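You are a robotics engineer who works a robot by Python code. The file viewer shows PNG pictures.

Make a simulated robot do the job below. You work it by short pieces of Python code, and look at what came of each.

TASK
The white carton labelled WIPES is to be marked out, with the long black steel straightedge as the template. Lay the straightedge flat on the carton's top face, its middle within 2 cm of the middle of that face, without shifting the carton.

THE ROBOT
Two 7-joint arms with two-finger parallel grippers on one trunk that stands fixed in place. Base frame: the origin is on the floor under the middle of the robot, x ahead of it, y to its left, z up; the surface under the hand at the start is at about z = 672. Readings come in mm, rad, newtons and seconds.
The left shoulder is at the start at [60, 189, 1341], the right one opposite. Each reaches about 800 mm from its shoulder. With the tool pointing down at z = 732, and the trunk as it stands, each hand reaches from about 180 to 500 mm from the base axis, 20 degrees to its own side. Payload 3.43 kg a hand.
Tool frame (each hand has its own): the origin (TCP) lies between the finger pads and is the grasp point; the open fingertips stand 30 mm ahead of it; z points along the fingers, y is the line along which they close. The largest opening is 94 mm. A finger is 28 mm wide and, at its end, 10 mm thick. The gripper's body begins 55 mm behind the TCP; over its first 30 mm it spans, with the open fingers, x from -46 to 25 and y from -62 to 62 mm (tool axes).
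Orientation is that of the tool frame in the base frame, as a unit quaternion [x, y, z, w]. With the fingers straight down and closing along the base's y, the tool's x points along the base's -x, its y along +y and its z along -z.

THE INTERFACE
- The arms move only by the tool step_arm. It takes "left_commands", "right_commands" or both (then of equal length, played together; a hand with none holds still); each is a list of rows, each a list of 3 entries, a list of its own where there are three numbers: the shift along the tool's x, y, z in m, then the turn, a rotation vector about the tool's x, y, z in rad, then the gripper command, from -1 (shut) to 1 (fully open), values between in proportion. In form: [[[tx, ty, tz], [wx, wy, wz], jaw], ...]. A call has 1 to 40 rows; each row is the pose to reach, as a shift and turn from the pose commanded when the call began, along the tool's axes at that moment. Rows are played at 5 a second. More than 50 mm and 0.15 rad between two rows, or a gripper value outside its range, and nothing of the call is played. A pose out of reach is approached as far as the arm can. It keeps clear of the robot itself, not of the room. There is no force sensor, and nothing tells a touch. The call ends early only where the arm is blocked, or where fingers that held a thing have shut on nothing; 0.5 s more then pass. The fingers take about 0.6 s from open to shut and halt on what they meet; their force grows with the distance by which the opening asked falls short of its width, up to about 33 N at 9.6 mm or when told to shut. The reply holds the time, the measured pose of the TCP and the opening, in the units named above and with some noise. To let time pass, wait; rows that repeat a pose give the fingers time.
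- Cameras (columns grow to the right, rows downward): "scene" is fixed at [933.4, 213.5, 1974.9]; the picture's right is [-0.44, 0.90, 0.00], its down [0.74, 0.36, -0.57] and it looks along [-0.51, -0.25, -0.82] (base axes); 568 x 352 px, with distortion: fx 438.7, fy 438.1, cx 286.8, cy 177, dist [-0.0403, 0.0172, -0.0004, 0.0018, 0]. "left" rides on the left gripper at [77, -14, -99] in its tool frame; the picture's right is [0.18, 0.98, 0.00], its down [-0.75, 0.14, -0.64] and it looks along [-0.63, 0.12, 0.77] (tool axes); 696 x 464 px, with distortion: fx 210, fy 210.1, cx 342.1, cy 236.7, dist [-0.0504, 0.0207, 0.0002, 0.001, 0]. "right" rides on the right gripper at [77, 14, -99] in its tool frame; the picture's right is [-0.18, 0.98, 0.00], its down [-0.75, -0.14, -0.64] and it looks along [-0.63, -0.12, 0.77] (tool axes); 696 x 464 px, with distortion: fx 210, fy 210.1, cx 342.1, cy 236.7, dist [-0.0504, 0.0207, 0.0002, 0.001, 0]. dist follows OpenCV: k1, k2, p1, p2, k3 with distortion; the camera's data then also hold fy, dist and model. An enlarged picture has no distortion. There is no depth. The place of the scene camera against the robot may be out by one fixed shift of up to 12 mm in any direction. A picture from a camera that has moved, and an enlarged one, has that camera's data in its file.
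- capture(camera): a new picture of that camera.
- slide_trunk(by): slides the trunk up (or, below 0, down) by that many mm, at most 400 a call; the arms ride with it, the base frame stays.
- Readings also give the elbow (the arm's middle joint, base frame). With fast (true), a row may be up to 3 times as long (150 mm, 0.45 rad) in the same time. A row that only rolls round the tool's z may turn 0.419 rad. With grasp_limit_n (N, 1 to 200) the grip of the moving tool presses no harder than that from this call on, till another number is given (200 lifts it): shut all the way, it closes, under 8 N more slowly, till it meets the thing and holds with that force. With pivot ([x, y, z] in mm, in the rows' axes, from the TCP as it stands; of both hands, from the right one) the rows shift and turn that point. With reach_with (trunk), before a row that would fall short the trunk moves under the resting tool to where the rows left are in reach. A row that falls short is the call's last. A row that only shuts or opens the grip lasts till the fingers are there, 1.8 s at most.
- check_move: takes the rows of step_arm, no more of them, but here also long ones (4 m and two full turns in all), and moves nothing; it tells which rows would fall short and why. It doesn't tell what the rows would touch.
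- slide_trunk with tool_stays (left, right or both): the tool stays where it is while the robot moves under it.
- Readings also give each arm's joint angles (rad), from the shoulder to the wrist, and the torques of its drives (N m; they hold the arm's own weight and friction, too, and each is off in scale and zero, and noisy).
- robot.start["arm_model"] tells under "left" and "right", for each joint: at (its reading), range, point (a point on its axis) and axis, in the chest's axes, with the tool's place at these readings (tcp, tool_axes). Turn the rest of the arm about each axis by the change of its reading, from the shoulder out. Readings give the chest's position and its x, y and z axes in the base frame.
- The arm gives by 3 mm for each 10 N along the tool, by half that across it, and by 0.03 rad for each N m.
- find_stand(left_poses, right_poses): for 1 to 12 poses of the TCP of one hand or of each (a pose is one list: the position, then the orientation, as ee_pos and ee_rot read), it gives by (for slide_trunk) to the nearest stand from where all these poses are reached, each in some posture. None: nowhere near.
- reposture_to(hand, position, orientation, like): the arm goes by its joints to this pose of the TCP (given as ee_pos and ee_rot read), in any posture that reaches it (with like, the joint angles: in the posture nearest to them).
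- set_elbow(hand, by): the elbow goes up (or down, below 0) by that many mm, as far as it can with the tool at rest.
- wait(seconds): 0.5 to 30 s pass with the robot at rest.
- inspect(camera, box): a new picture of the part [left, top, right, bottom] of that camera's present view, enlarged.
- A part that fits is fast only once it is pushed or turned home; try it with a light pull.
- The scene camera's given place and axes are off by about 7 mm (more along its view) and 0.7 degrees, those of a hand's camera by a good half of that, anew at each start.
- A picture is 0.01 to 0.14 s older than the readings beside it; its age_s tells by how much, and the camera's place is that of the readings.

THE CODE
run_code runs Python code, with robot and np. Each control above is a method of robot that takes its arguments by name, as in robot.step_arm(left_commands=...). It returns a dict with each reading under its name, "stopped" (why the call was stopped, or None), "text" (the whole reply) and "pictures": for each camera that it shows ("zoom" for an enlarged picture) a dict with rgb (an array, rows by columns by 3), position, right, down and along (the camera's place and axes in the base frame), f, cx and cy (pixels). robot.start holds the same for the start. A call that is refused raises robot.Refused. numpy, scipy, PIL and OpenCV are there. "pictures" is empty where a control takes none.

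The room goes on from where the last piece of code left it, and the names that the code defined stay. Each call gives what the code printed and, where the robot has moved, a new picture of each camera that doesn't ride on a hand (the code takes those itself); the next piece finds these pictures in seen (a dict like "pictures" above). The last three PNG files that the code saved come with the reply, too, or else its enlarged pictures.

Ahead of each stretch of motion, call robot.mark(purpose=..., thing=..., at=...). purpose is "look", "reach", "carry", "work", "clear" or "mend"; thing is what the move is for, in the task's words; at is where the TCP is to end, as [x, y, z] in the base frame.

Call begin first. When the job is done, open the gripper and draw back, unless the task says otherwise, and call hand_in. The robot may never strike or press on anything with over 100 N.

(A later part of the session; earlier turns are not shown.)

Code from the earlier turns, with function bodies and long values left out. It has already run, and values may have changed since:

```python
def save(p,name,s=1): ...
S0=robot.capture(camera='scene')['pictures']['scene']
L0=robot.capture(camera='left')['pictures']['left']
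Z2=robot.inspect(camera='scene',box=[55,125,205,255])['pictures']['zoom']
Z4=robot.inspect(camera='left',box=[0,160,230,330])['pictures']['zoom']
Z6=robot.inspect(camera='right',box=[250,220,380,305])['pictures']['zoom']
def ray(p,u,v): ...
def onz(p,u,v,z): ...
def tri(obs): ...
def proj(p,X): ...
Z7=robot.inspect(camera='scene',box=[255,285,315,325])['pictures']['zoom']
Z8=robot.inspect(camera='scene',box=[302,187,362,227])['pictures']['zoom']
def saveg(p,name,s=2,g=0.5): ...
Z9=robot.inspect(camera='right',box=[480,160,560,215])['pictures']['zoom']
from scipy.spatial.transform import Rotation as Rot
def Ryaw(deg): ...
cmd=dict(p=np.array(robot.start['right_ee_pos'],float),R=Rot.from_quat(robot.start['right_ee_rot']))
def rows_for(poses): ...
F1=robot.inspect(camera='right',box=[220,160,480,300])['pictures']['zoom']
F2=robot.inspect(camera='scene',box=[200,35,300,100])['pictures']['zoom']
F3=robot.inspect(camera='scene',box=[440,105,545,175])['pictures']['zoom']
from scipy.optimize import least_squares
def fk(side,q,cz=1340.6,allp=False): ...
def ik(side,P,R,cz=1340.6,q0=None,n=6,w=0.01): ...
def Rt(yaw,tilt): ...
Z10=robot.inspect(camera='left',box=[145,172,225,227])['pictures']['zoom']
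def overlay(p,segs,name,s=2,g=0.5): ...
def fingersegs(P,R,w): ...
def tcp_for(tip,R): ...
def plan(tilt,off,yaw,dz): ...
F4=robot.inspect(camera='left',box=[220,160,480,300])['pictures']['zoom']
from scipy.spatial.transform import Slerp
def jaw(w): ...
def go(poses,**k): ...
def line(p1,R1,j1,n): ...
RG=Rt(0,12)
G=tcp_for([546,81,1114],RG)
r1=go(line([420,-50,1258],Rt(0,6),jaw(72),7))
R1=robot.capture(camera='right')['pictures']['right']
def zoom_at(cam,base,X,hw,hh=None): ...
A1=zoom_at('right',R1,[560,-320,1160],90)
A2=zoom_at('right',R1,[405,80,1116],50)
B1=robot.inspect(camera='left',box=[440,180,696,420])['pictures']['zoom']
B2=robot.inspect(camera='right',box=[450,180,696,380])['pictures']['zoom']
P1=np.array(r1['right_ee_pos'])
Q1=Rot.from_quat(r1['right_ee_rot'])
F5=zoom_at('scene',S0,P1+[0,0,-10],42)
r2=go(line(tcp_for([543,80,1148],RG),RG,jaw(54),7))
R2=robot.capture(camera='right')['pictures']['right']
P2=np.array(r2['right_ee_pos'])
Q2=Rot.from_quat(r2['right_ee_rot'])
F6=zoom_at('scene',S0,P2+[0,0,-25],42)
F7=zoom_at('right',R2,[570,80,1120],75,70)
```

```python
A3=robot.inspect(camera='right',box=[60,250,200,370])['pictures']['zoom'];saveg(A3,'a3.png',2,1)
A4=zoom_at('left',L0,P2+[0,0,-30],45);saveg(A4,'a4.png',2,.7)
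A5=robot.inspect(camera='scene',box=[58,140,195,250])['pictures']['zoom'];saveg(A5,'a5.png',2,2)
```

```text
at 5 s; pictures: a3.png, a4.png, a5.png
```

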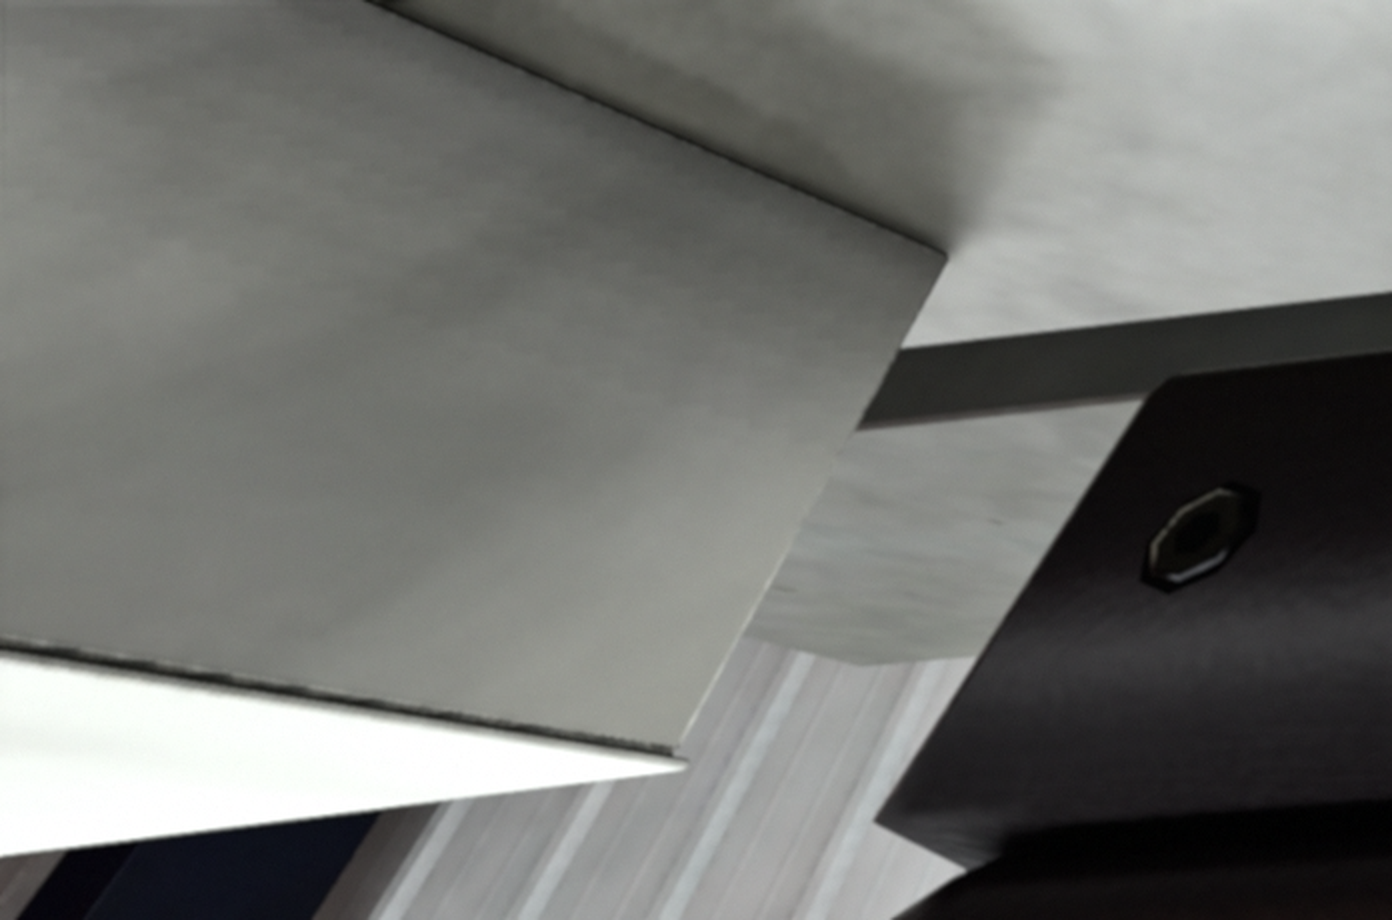

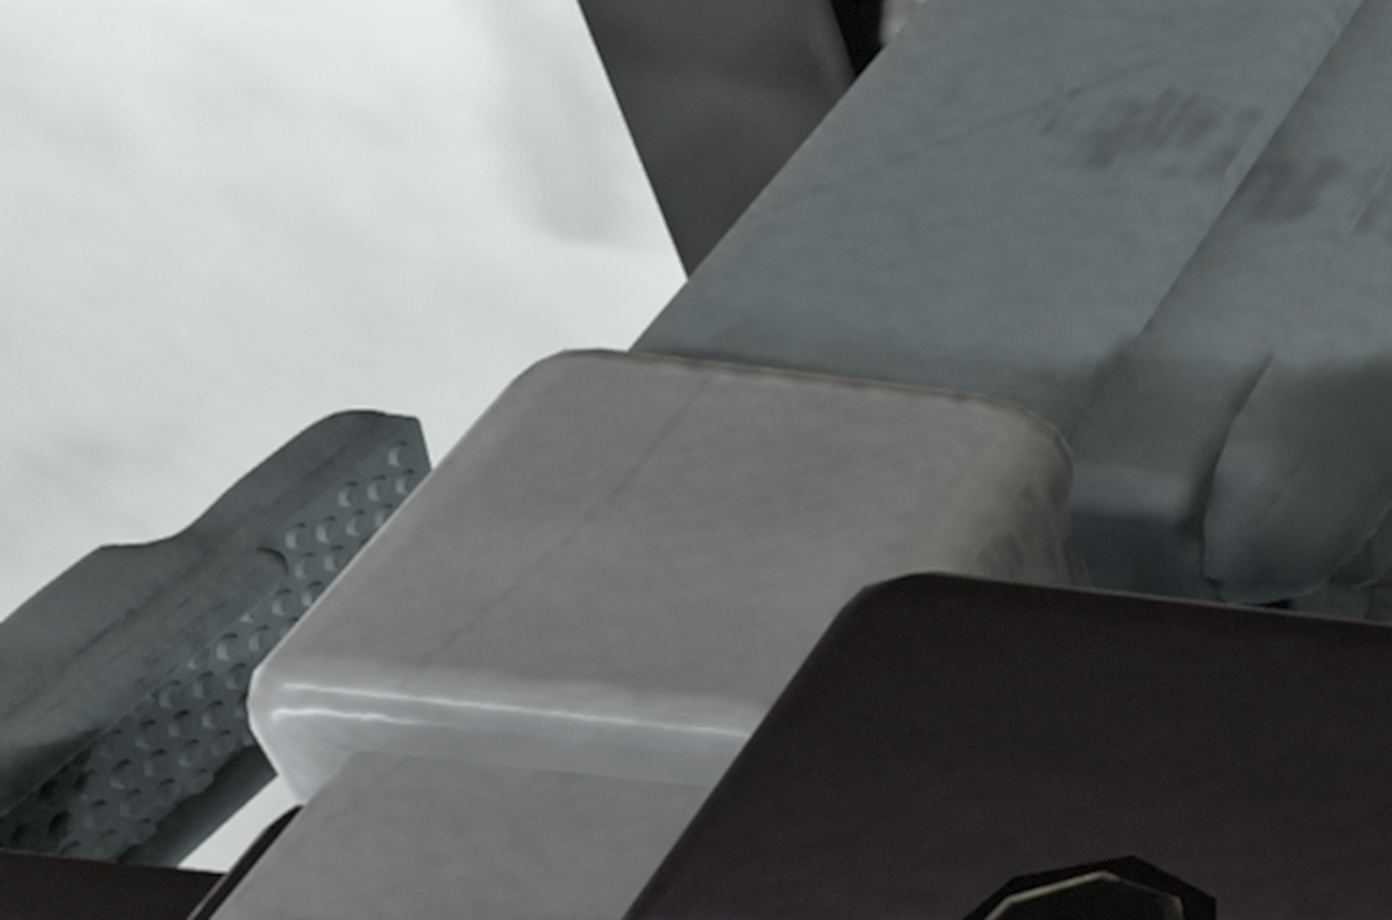

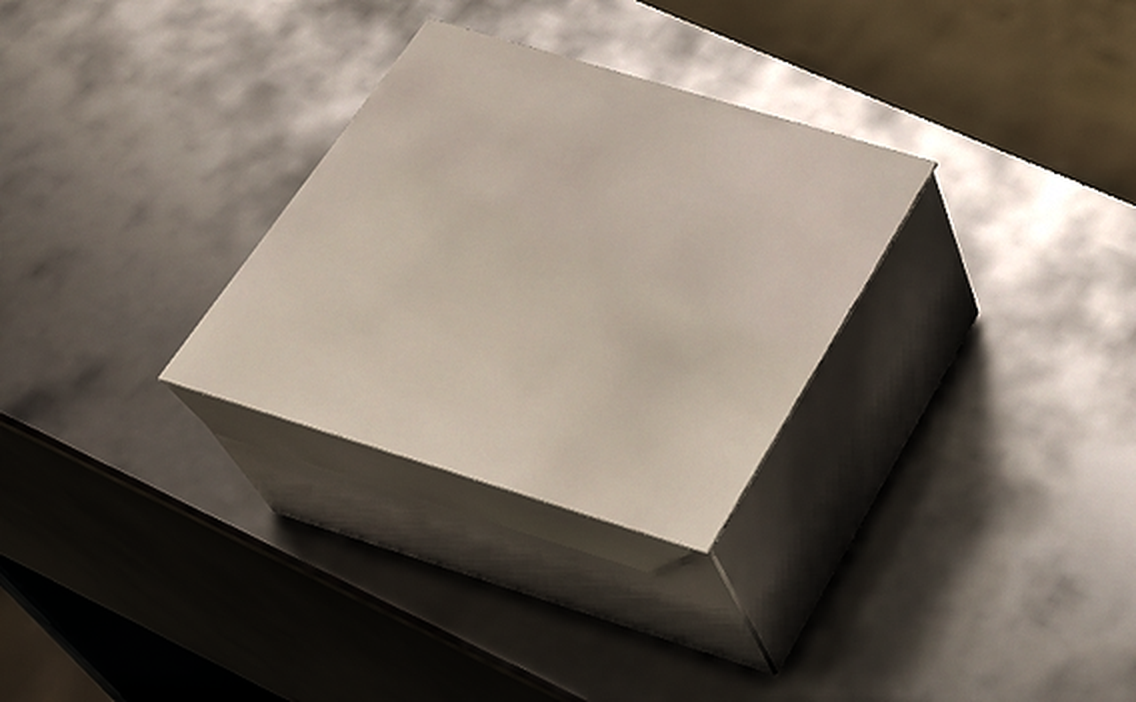

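```python
poses={'r0':(np.array(robot.start['right_ee_pos']),Rot.from_quat(robot.start['right_ee_rot']),94.2),
 'l0':(np.array(robot.start['left_ee_pos']),Rot.from_quat(robot.start['left_ee_rot']),94.1),
 'r1':(P1,Q1,71.2),'r2':(P2,Q2,53.9),'l2':(np.array(r2['left_ee_pos']),Rot.from_quat(r2['left_ee_rot']),94.1)}
obs=[]  # (pic, camkey, posekey, target, u2, v2)
def add(p,c,k,lst,s=2):
    for t,u,v in lst: obs.append((p,c,k,t,(u+.5)/s-.5,(v+.5)/s-.5))
f=lambda k,sy,sx:('f',k,sy,sx)
add(F1,'R','r0',[(f('r0',-1,1),249,308),(f('r0',-1,-1),329,471),(f('r0',1,1),995,184),(f('r0',1,-1),991,375)])
add(F7,'R','r2',[(f('r2',-1,1),356,388),(f('r2',-1,-1),430,587),(f('r2',1,1),892,298),(('s',1,-1),727,876),(('s',1,1),847,863)])
add(F4,'L','l0',[(f('l0',-1,1),281,182),(f('l0',-1,-1),290,370),(f('l0',1,1),1028,309),(f('l0',1,-1),955,468)])
add(F2,'S',None,[(f('r0',-1,-1),328,455),(f('r0',-1,1),392,376),(f('r0',1,-1),734,596)])
add(F3,'S',None,[(f('l0',-1,-1),178,451),(f('l0',1,-1),671,621)])
add(F5,'S',None,[(f('r1',-1,-1),290,422),(f('r1',-1,1),367,317),(f('r1',1,-1),688,576)])
add(F6,'S',None,[(f('r2',-1,-1),339,404),(f('r2',-1,1),408,287),(f('r2',1,-1),652,541)])
add(A4,'L','l2',[(f('r2',-1,1),417,418)])
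nm,npp=('s',-1,-1),('s',-1,1)
add(Z8,'S',None,[(nm,555,118),(npp,737,192)]);add(Z7,'S',None,[(('s',1,-1),352,411),(('s',1,1),563,511)])
add(Z9,'R','r0',[(nm,640,247),(npp,958,196)]);add(A2,'R','r1',[(nm,594,259),(npp,996,178)]);add(Z10,'L','l0',[(nm,358,200),(npp,664,246)])
add(A5,'S',None,[(('ct',-1,-1),430,17),(('ct',-1,1),936,162),(('ct',1,1),708,552),(('ct',1,-1),159,377),(('cb',-1,1),979,313),(('cb',1,1),775,672),(('cb',1,-1),275,514)])
add(A3,'R','r2',[(('ct',1,1),686,767),(('cb',1,1),948,256)])
add(A1,'R','r1',[(('ct',-1,1),838,459),(('ct',-1,-1),-12,658),(('cb',-1,1),1033,106),(('cb',-1,-1),318,299)])
add(Z6,'R','r0',[(('cb',-1,1),464,196)],1)
add(Z4,'L','l0',[(('cb',-1,1),72,239),(('cb',1,1),342,467),(('ct',1,1),163,615)],1.5)
pk=list(poses)
def unpack(x):
    d={'S':x[0:6],'R':x[6:12],'L':x[12:18],'s':x[18:24],'c':x[24:32],'fg':x[32:35]}
    for i,k in enumerate(pk): d[k]=x[35+6*i:41+6*i]
    return d
def tp(d,k):
    P,Q,w=poses[k]; return P+d[k][:3],Rot.from_rotvec(d[k][3:]/1000)*Q,w
def camfix(d,p,c,k,pose=None):
    q=dict(p);A=np.array([p['right'],p['down'],p['along']]).T;o=np.array(p['position'])
    o=o+A@d[c][:3];A=A@Rot.from_rotvec(d[c][3:]/1000).as_matrix()
    if k:
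        P=poses[k][0];dR=Rot.from_rotvec(d[k][3:]/1000).as_matrix()
        o=P+d[k][:3]+dR@(o-P);A=dR@A
    q['position']=o;q['right'],q['down'],q['along']=A.T;return q
def pt(d,t):
    if t[0]=='f':
        P,Q,w=tp(d,t[1]);a,e,l=d['fg'];return P+Q.apply([t[3]*a,t[2]*(w+e)/2,l])
    if t[0]=='s':
        x,y,z,yaw,L,W=d['s'];return np.array([x,y,z])+Rot.from_euler('z',yaw,degrees=True).apply([t[1]*L/2,t[2]*W/2,0])
    x,y,z,yaw,L,W,Lb,Wb=d['c']
    if t[0]=='cb': z=d['s'][2]-8;L,W=Lb,Wb
    return np.array([x,y,z])+Rot.from_euler('z',yaw,degrees=True).apply([t[1]*L/2,t[2]*W/2,0])
def res(x):
    d=unpack(x);r=[]
    for p,c,k,t,u,v in obs:
        q=camfix(d,p,c,k);X=pt(d,t);z=(X-q['position'])@q['along']
        r+=list((proj(q,X)-[u,v])*z/p['f']/(0.9 if t[0][0]=='c' else 0.35))
    r+=list(d['S']/[9,9,12,12,12,12])+list(d['R']/[3,3,4,7,7,7])+list(d['L']/[3,3,4,7,7,7])
    for k in pk: r+=list(d[k]/[.7,.7,.7,2,2,2])
    r.append((d['fg'][2]-30)/0.3)
    return np.array(r)
x0=np.r_[np.zeros(18),[545,80,1118,0,296,26],[615,-328,1200,7,162,200,160,200],[14,4,30],np.zeros(6*len(pk))]
o=least_squares(res,x0);D=unpack(o.x);SD=unpack(np.sqrt(np.diag(np.linalg.inv(o.jac.T@o.jac))))
for k in D: print(k,D[k],'+-',SD[k])
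print(np.sqrt(np.mean(o.fun[:2*len(obs)]**2)),np.abs(o.fun).max())
```

```text
S [ 1.27 10.34 16.6  11.38  4.92  1.  ] +- [2.88 3.2  1.62 3.4  3.05 1.34]
R [ 2.59 -1.6   4.53  0.37  3.99 -2.31] +- [0.37 0.53 0.48 3.21 2.1  1.61]
L [-0.44 -1.36  3.23  2.91  0.87  3.91] +- [0.38 0.52 0.63 2.95 1.94 2.04]
s [ 540.51   82.5  1116.7    -0.09  296.12   25.91] +- [0.52 0.46 0.71 0.11 0.6  0.2 ]
c [ 608.14 -319.4  1198.52    7.2   159.32  198.93  154.56  196.3 ] +- [0.8  1.12 0.78 0.17 0.79 1.09 0.76 1.1 ]
fg [13.68  1.69 29.95] +- [0.1  0.23 0.3 ]
r0 [-0.12 -0.01 -0.01  0.52  0.79 -0.02] +- [0.53 0.56 0.53 1.55 1.8  1.46]
l0 [-0.54  0.31  0.55 -0.32 -0.79  0.48] +- [0.58 0.57 0.54 1.69 1.82 1.63]
r1 [ 0.89  0.23 -0.43 -1.16 -1.14 -1.08] +- [0.44 0.43 0.45 1.5  1.85 1.46]
r2 [ 0.19 -0.37  0.32  0.72  0.44 -0.18] +- [0.47 0.46 0.48 1.63 1.86 1.58]
l2 [-0.43 -0.17 -0.35  0.54  1.29 -1.3 ] +- [0.65 0.63 0.64 1.8  1.84 1.72]
0.6409309730863832 2.2527778141935304
at 5 s; pictures: none, as the robot has not moved
```

```python
robot.mark(purpose='reach',thing='the long black steel straightedge',at=[536,83,1141])
r3=go(line([538.4,82.0,1142.8],RG,jaw(46),4))
P3=np.array(r3['right_ee_pos']);Q3=Rot.from_quat(r3['right_ee_rot'])
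print('tips',[P3+Q3.apply([sx*13.7,sy*24,30]) for sx in(1,-1) for sy in(-1,1)])
F8=zoom_at('scene',S0,P3+[0,0,-25],36);saveg(F8,'f8.png',2,.7)
R3=robot.capture(camera='right')['pictures']['right']
F9=robot.inspect(camera='right',box=[275,165,405,255])['pictures']['zoom'];saveg(F9,'f9.png',2,.7)
```

```text
stopped None t 6.0 pos [536.9, 82.7, 1142.8] want [ 538.4   82.  1142.8] rot err [ 0.01 -0.06 -0.11] w 45.8
[-0.56, 0.955, 0.024, 1.292, -0.176, 0.696, 0.688] [-0.25, -17.09, -10.33, -4.72, -0.14, -0.29, 0.02] [1.6, 2.8, 1340.6]
tips [array([ 529.72,   58.72, 1110.59]), array([ 529.82,  106.72, 1110.6 ]), array([ 556.52,   58.67, 1116.32]), array([ 556.61,  106.67, 1116.33])]
at 6 s; pictures: scene, f8.png, f9.png
```

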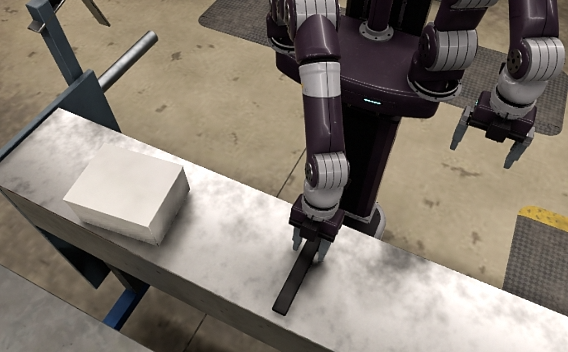

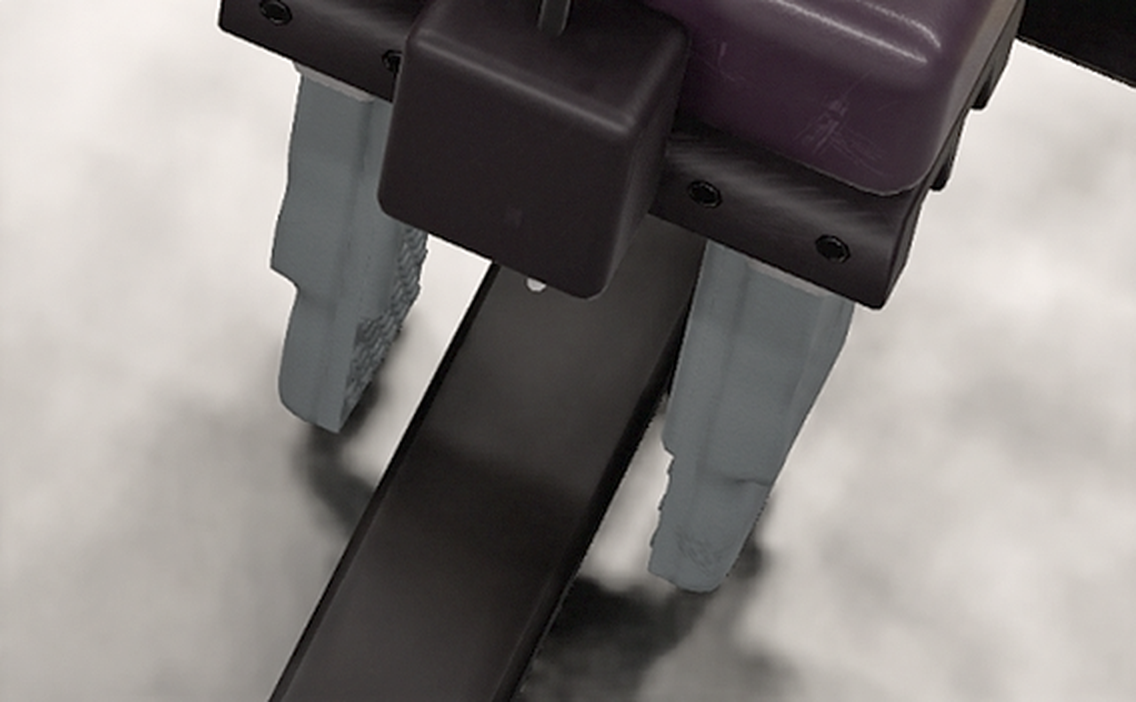

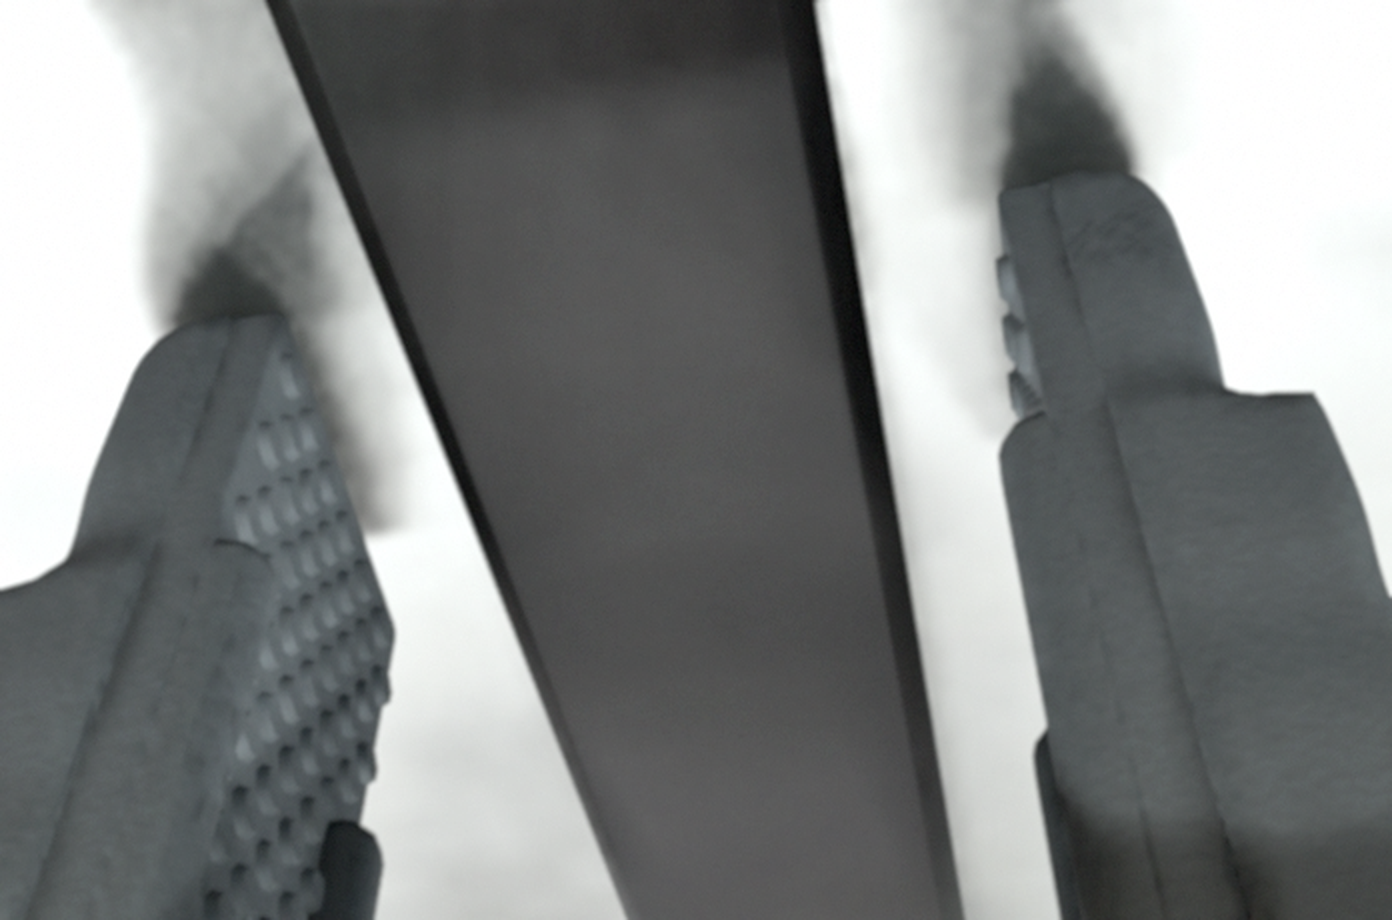

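```python
r4=go([([538.2,82.0,1140.9],RG,jaw(38)),([538.2,82.0,1140.9],RG,-1)])
P4=np.array(r4['right_ee_pos']);Q4=Rot.from_quat(r4['right_ee_rot'])
F10=zoom_at('scene',S0,P4+[0,0,-25],36);saveg(F10,'f8.png',2,.7)
R4=robot.capture(camera='right')['pictures']['right']; save(R4,'right.png',2)
F11=robot.inspect(camera='right',box=[260,165,430,285])['pictures']['zoom'];saveg(F11,'f9.png',2,.7)
```

```text
stopped None t 6.6 pos [536.4, 82.7, 1142.4] want [ 538.2   82.  1140.9] rot err [ 0.01 -0.06 -0.11] w 29.5
[-0.56, 0.955, 0.026, 1.293, -0.178, 0.695, 0.689] [-0.46, -15.05, -9.18, -3.98, 0.06, 0.05, 0.02] [1.5, 2.5, 1340.6]
at 7 s; pictures: scene, f8.png, right.png, f9.png
```

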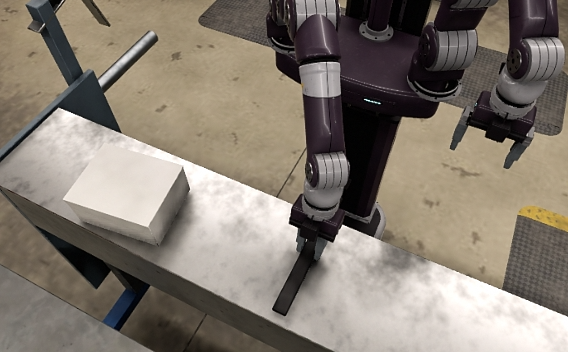

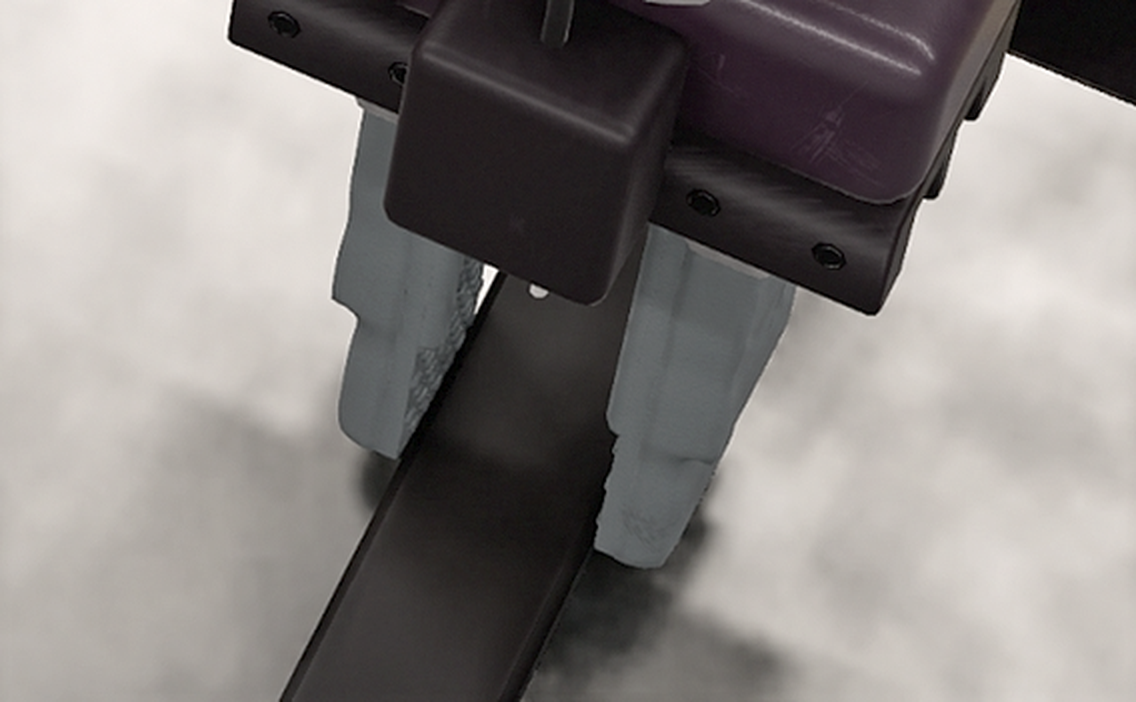

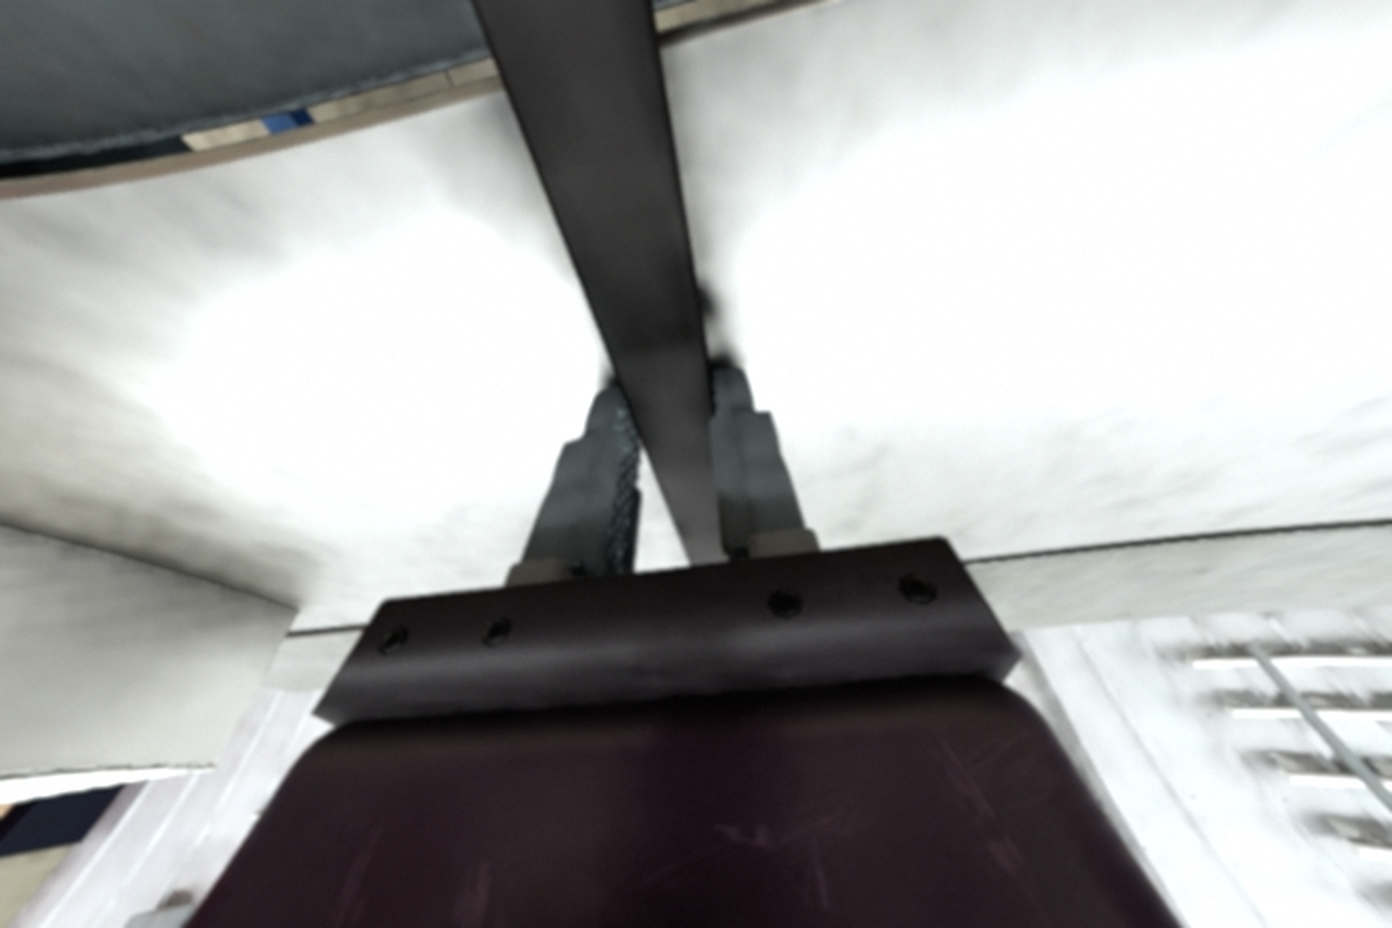

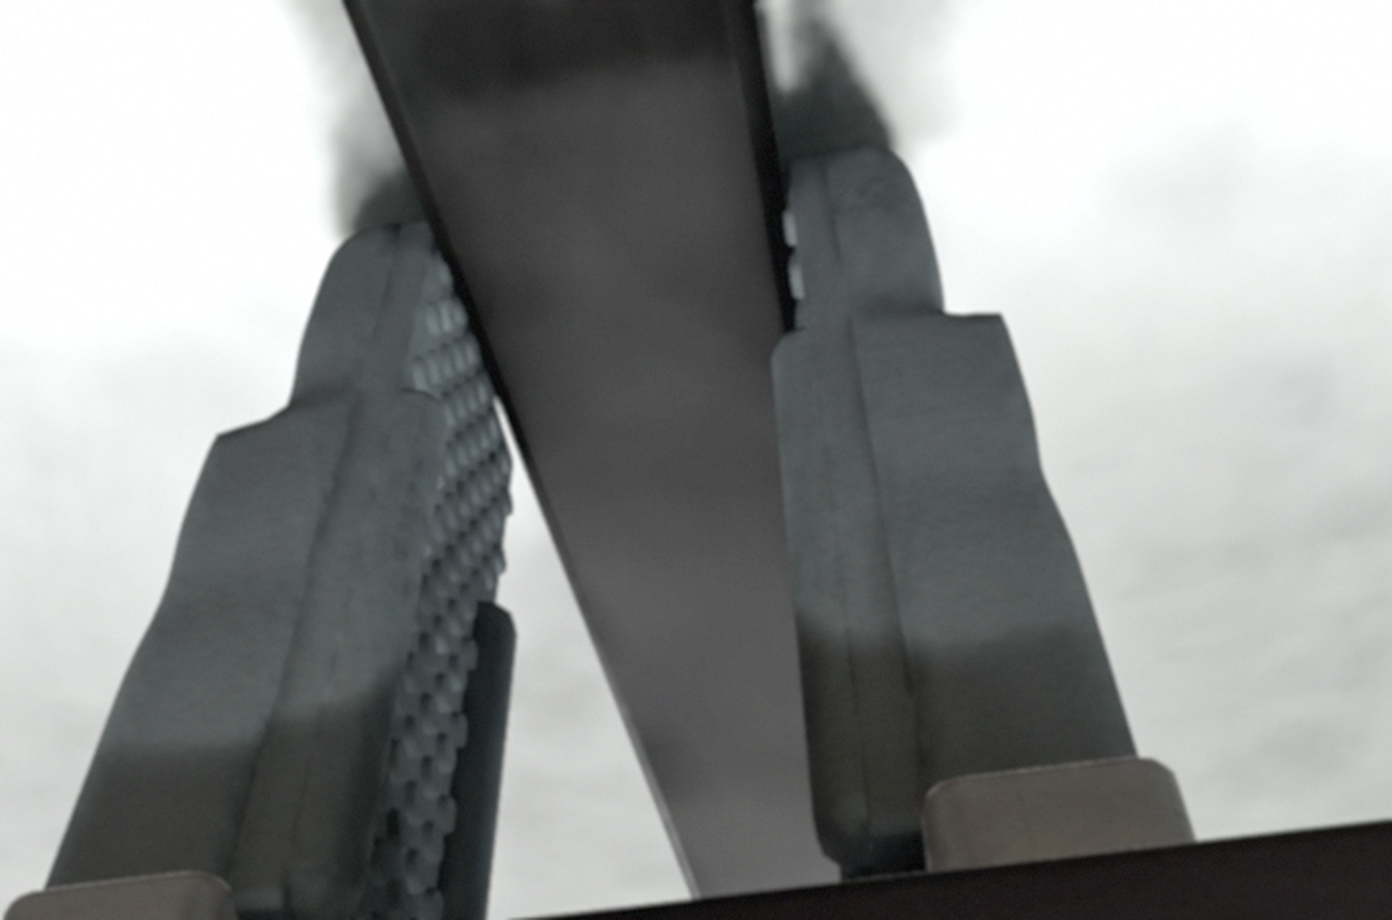

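```python
robot.mark(purpose='carry',thing='the long black steel straightedge',at=[604,-320,1232])
r5=go([([538.2,82,1145],RG,-1),([538.2,81,1154],RG,-1),([538.5,78,1165],RG,-1),([539,74,1174],RG,-1)])
P5=np.array(r5['right_ee_pos']);Q5=Rot.from_quat(r5['right_ee_rot'])
# straightedge top corners in the tool frame at the grasp
SC=np.array([pt(D,('s',a,b)) for a,b in[(-1,-1),(-1,1),(1,1),(1,-1)]])
SCt=Q4.inv().apply(SC-P4)
def loop(c): return [(c[i],c[(i+1)%len(c)]) for i in range(len(c))]
H1=zoom_at('scene',S0,P5+[10,0,-25],100,68);overlay(camfix(D,H1,'S',None),loop(P5+Q5.apply(SCt)),'h1.png',g=.7)
F12=robot.inspect(camera='right',box=[260,165,430,285])['pictures']['zoom'];saveg(F12,'f9.png',2,.7)
H2=robot.inspect(camera='left',box=[120,172,230,262])['pictures']['zoom'];overlay(camfix(D,H2,'L',None),loop(P5+Q5.apply(SCt)),'h2.png',g=.6)
```

```text
stopped None t 7.9 pos [540.6, 74.6, 1175.0] want [ 539.   74. 1174.] rot err [ 0.01  0.07 -0.11] w 29.5
[-0.543, 0.901, 0.007, 1.304, -0.161, 0.756, 0.653] [-0.31, -17.24, -11.53, -5.88, -0.2, -0.39, 0.03] [1.8, 2.5, 1340.6]
at 8 s; pictures: scene, h1.png, f9.png, h2.png
```

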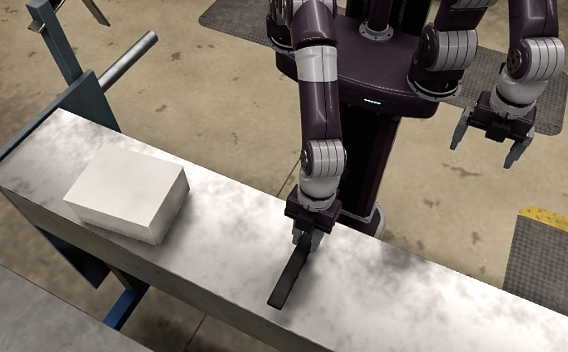

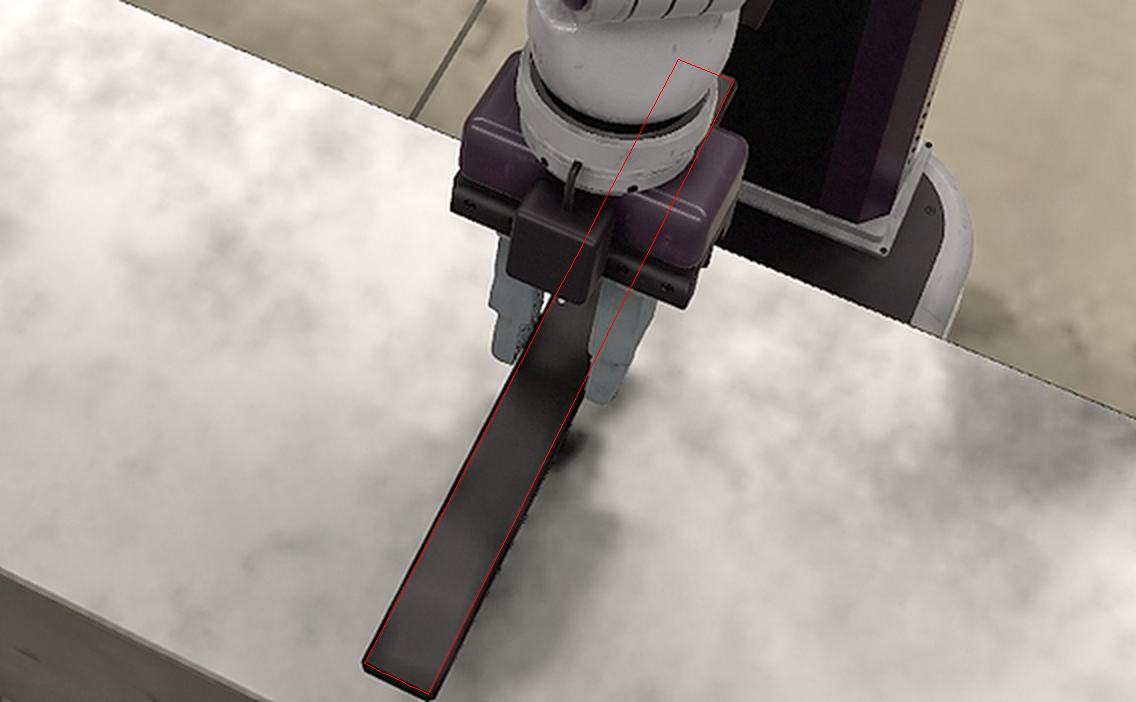

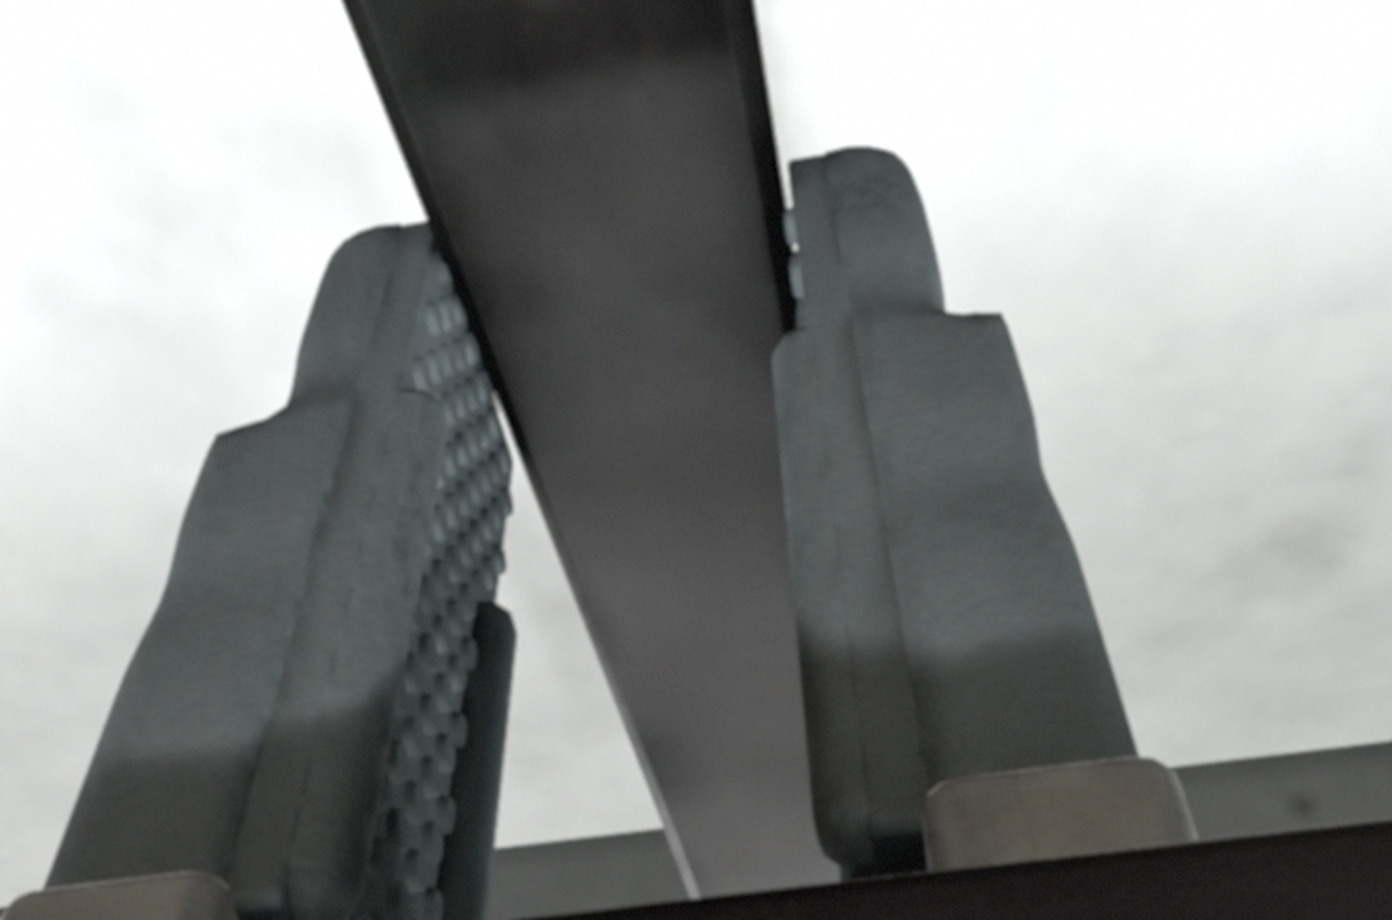

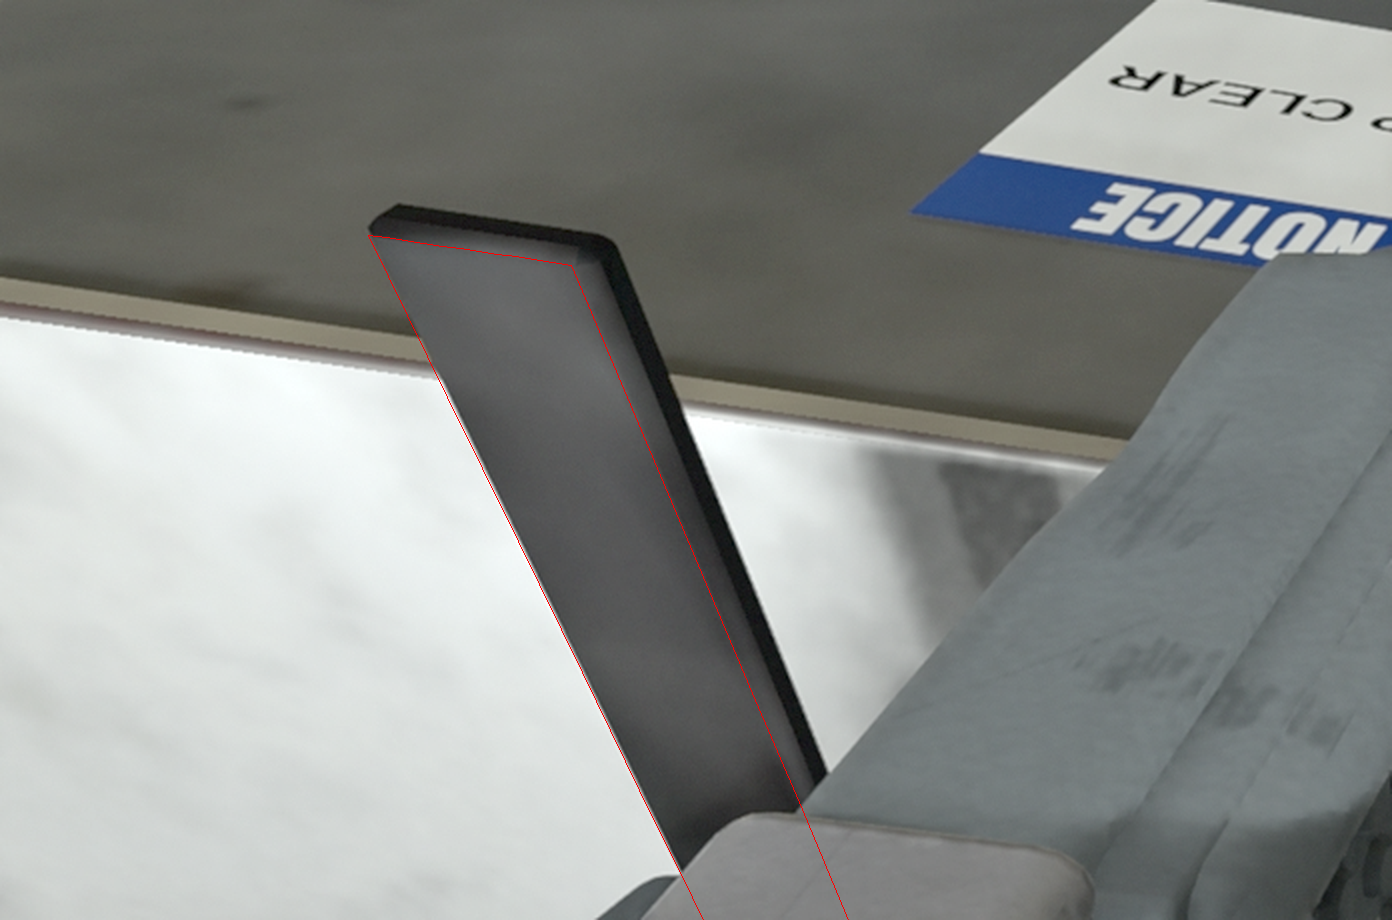

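```python
from scipy.interpolate import CubicSpline
def arc(wps,R1,j1,n,rot_end=0.85):
    W=np.array([cmd['p']]+list(wps),float);s=np.r_[0,np.cumsum(np.linalg.norm(np.diff(W,axis=0),axis=1))];s/=s[-1]
    cs=CubicSpline(s,W,bc_type='natural');sl=Slerp([0,1],Rot.concatenate([cmd['R'],R1]));out=[]
    for i in range(1,n+1):
        t=i/n;u=0.15*t+0.85*(3*t*t-2*t**3)
        out.append((cs(u),sl(min(1,u/rot_end)),cmd['j']*(1-u)+j1*u if j1!=cmd['j'] else j1))
    return out
RP=Rt(7.2,12)
path=arc([[546,22,1224],[564,-95,1263],[586,-220,1266],[600,-299,1255],[604,-319.7,1237]],RP,-1,19)
print(np.array([p for p,_,_ in path]))
c=robot.check_move(right_commands=rows_for(path));print(c['text'])
if c['text'].startswith('every row'):
    r6=go(path)
    P6=np.array(r6['right_ee_pos']);Q6=Rot.from_quat(r6['right_ee_rot'])
    print('bar top corners',P6+Q6.apply(SCt))
    CT=np.array([pt(D,('ct',a,b)) for a,b in[(-1,-1),(-1,1),(1,1),(1,-1)]])
    H3=zoom_at('scene',S0,[612,-325,1200],105,70);overlay(camfix(D,H3,'S',None),loop(P6+Q6.apply(SCt))+loop(CT),'h1.png',g=.9)
    R6=robot.capture(camera='right')['pictures']['right'];overlay(camfix(D,R6,'R',None),loop(CT),'right.png',g=1)
```

```text
[[ 539.56   69.71 1178.77]
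 [ 540.62   61.68 1187.57]
 [ 542.15   50.15 1199.65]
 [ 544.19   35.02 1213.79]
 [ 546.88   15.77 1228.21]
 [ 550.33   -8.01 1241.06]
 [ 554.51  -35.74 1251.4 ]
 [ 559.29  -66.25 1258.82]
 [ 564.5   -98.01 1263.31]
 [ 569.94 -129.61 1265.3 ]
 [ 575.46 -160.79 1265.74]
 [ 580.94 -191.45 1265.68]
 [ 586.24 -221.36 1266.04]
 [ 591.18 -249.63 1266.52]
 [ 595.46 -274.02 1264.36]
 [ 598.89 -293.04 1258.31]
 [ 601.41 -306.43 1249.52]
 [ 603.1  -315.14 1241.54]
 [ 604.   -319.7  1237.  ]]
every row is in reach
stopped None t 12.6 pos [603.7, -320.1, 1236.8] want [ 604.  -319.7 1237. ] rot err [-0.05  0.27 -0.29] w 29.5
[0.265, 0.852, -0.023, 1.197, 0.096, 0.927, -0.436] [-0.02, -17.77, -11.65, -6.05, 0.16, -0.26, -0.02] [2.8, 0.4, 1340.9]
bar top corners [[ 462.25 -350.58 1211.94]
 [ 459.12 -324.85 1211.93]
 [ 753.07 -289.08 1210.22]
 [ 756.2  -314.8  1210.23]]
at 13 s; pictures: scene, h1.png, right.png
```

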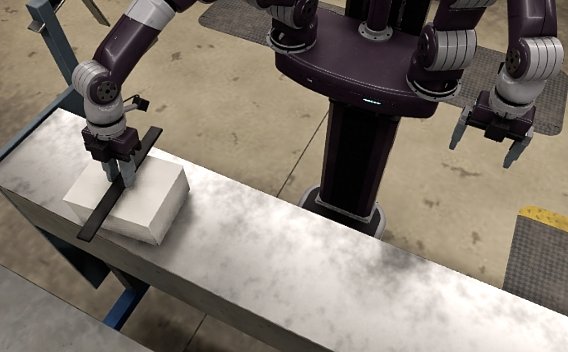

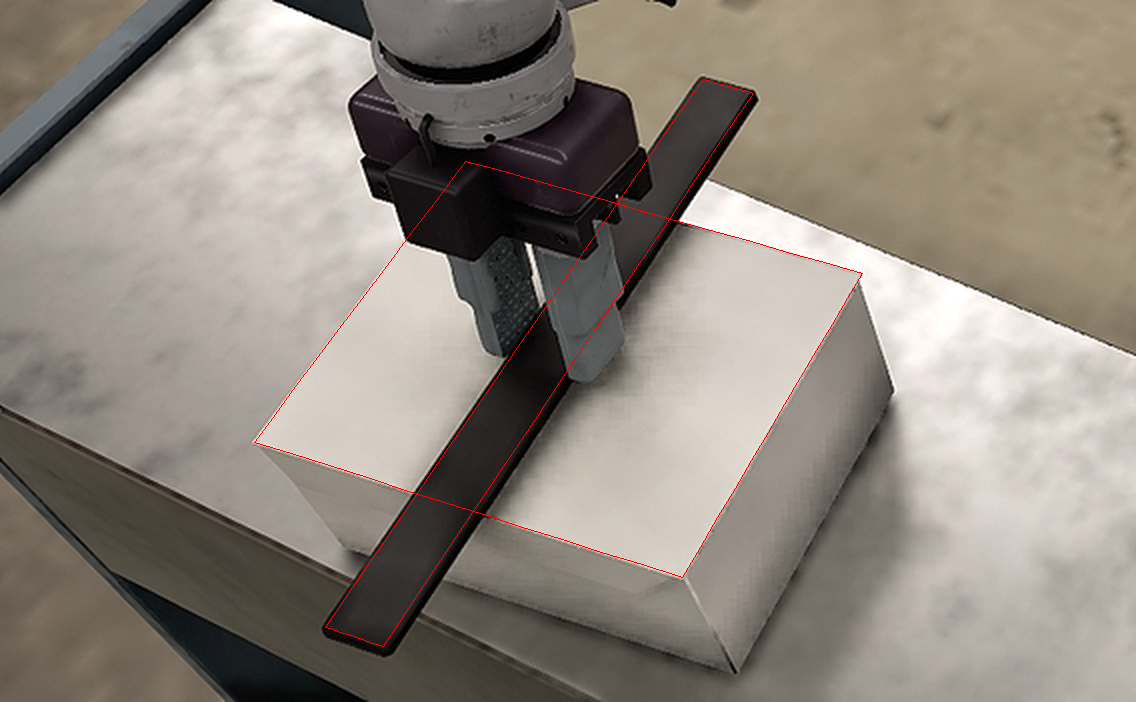

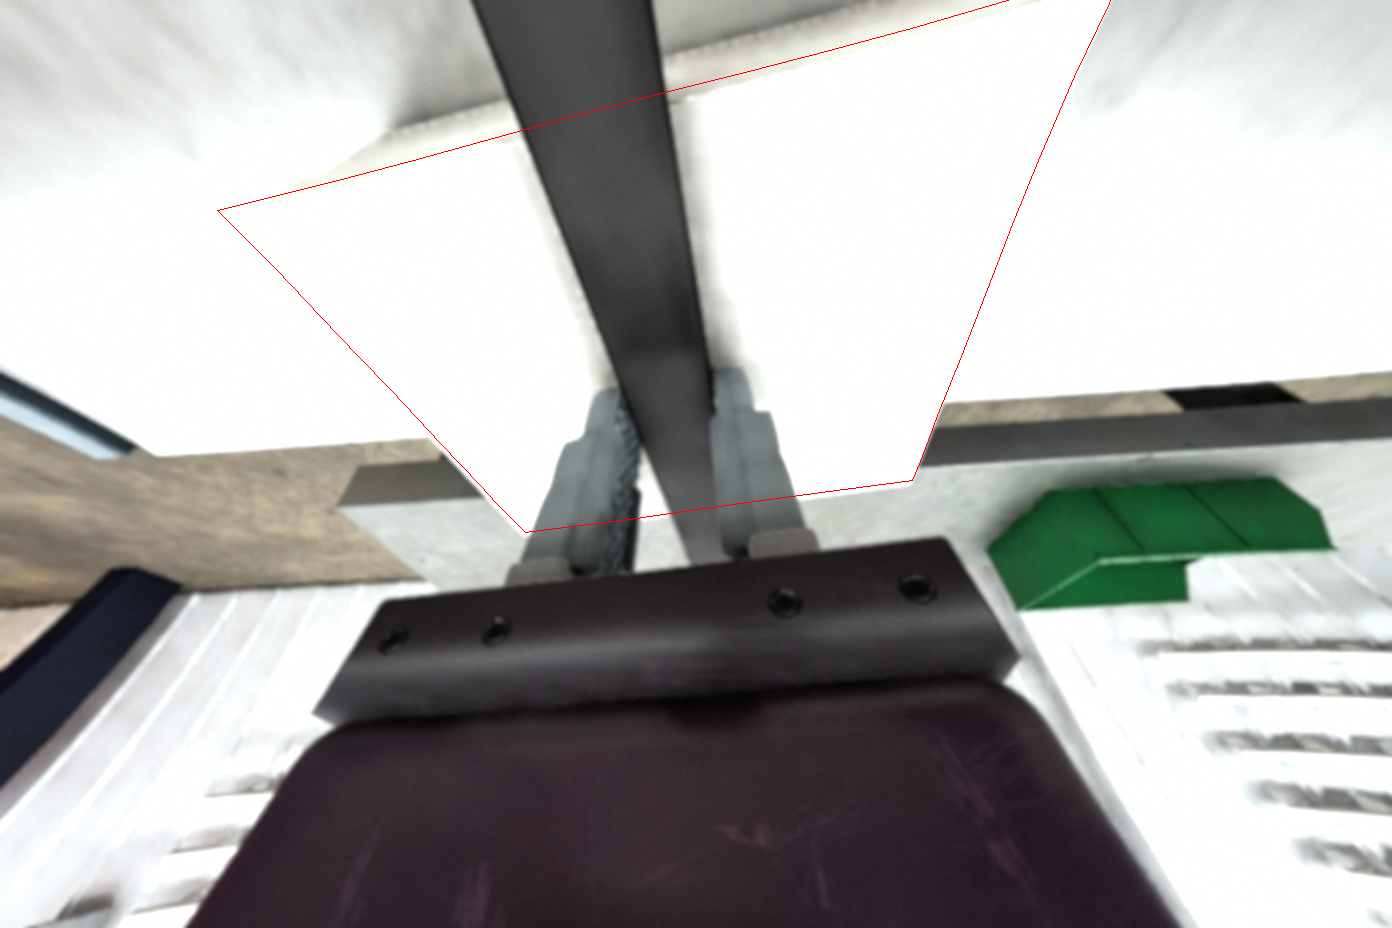

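```python
r7=go([([604.3,-319.6,1234],RP,-1),([604.6,-319.5,1231.8],RP,-1)])
H4=zoom_at('scene',S0,[650,-315,1200],50,34);saveg(H4,'h1.png',2,.9)
```

```text
stopped None t 13.2 pos [603.2, -319.2, 1233.6] want [ 604.6 -319.5 1231.8] rot err [-0.05  0.27 -0.29] w 29.5
[0.265, 0.852, -0.016, 1.203, 0.096, 0.913, -0.438] [0.33, -17.69, -11.29, -5.86, 0.22, -0.27, -0.05] [2.7, 0.4, 1340.9]
at 13 s; pictures: scene, h1.png
```

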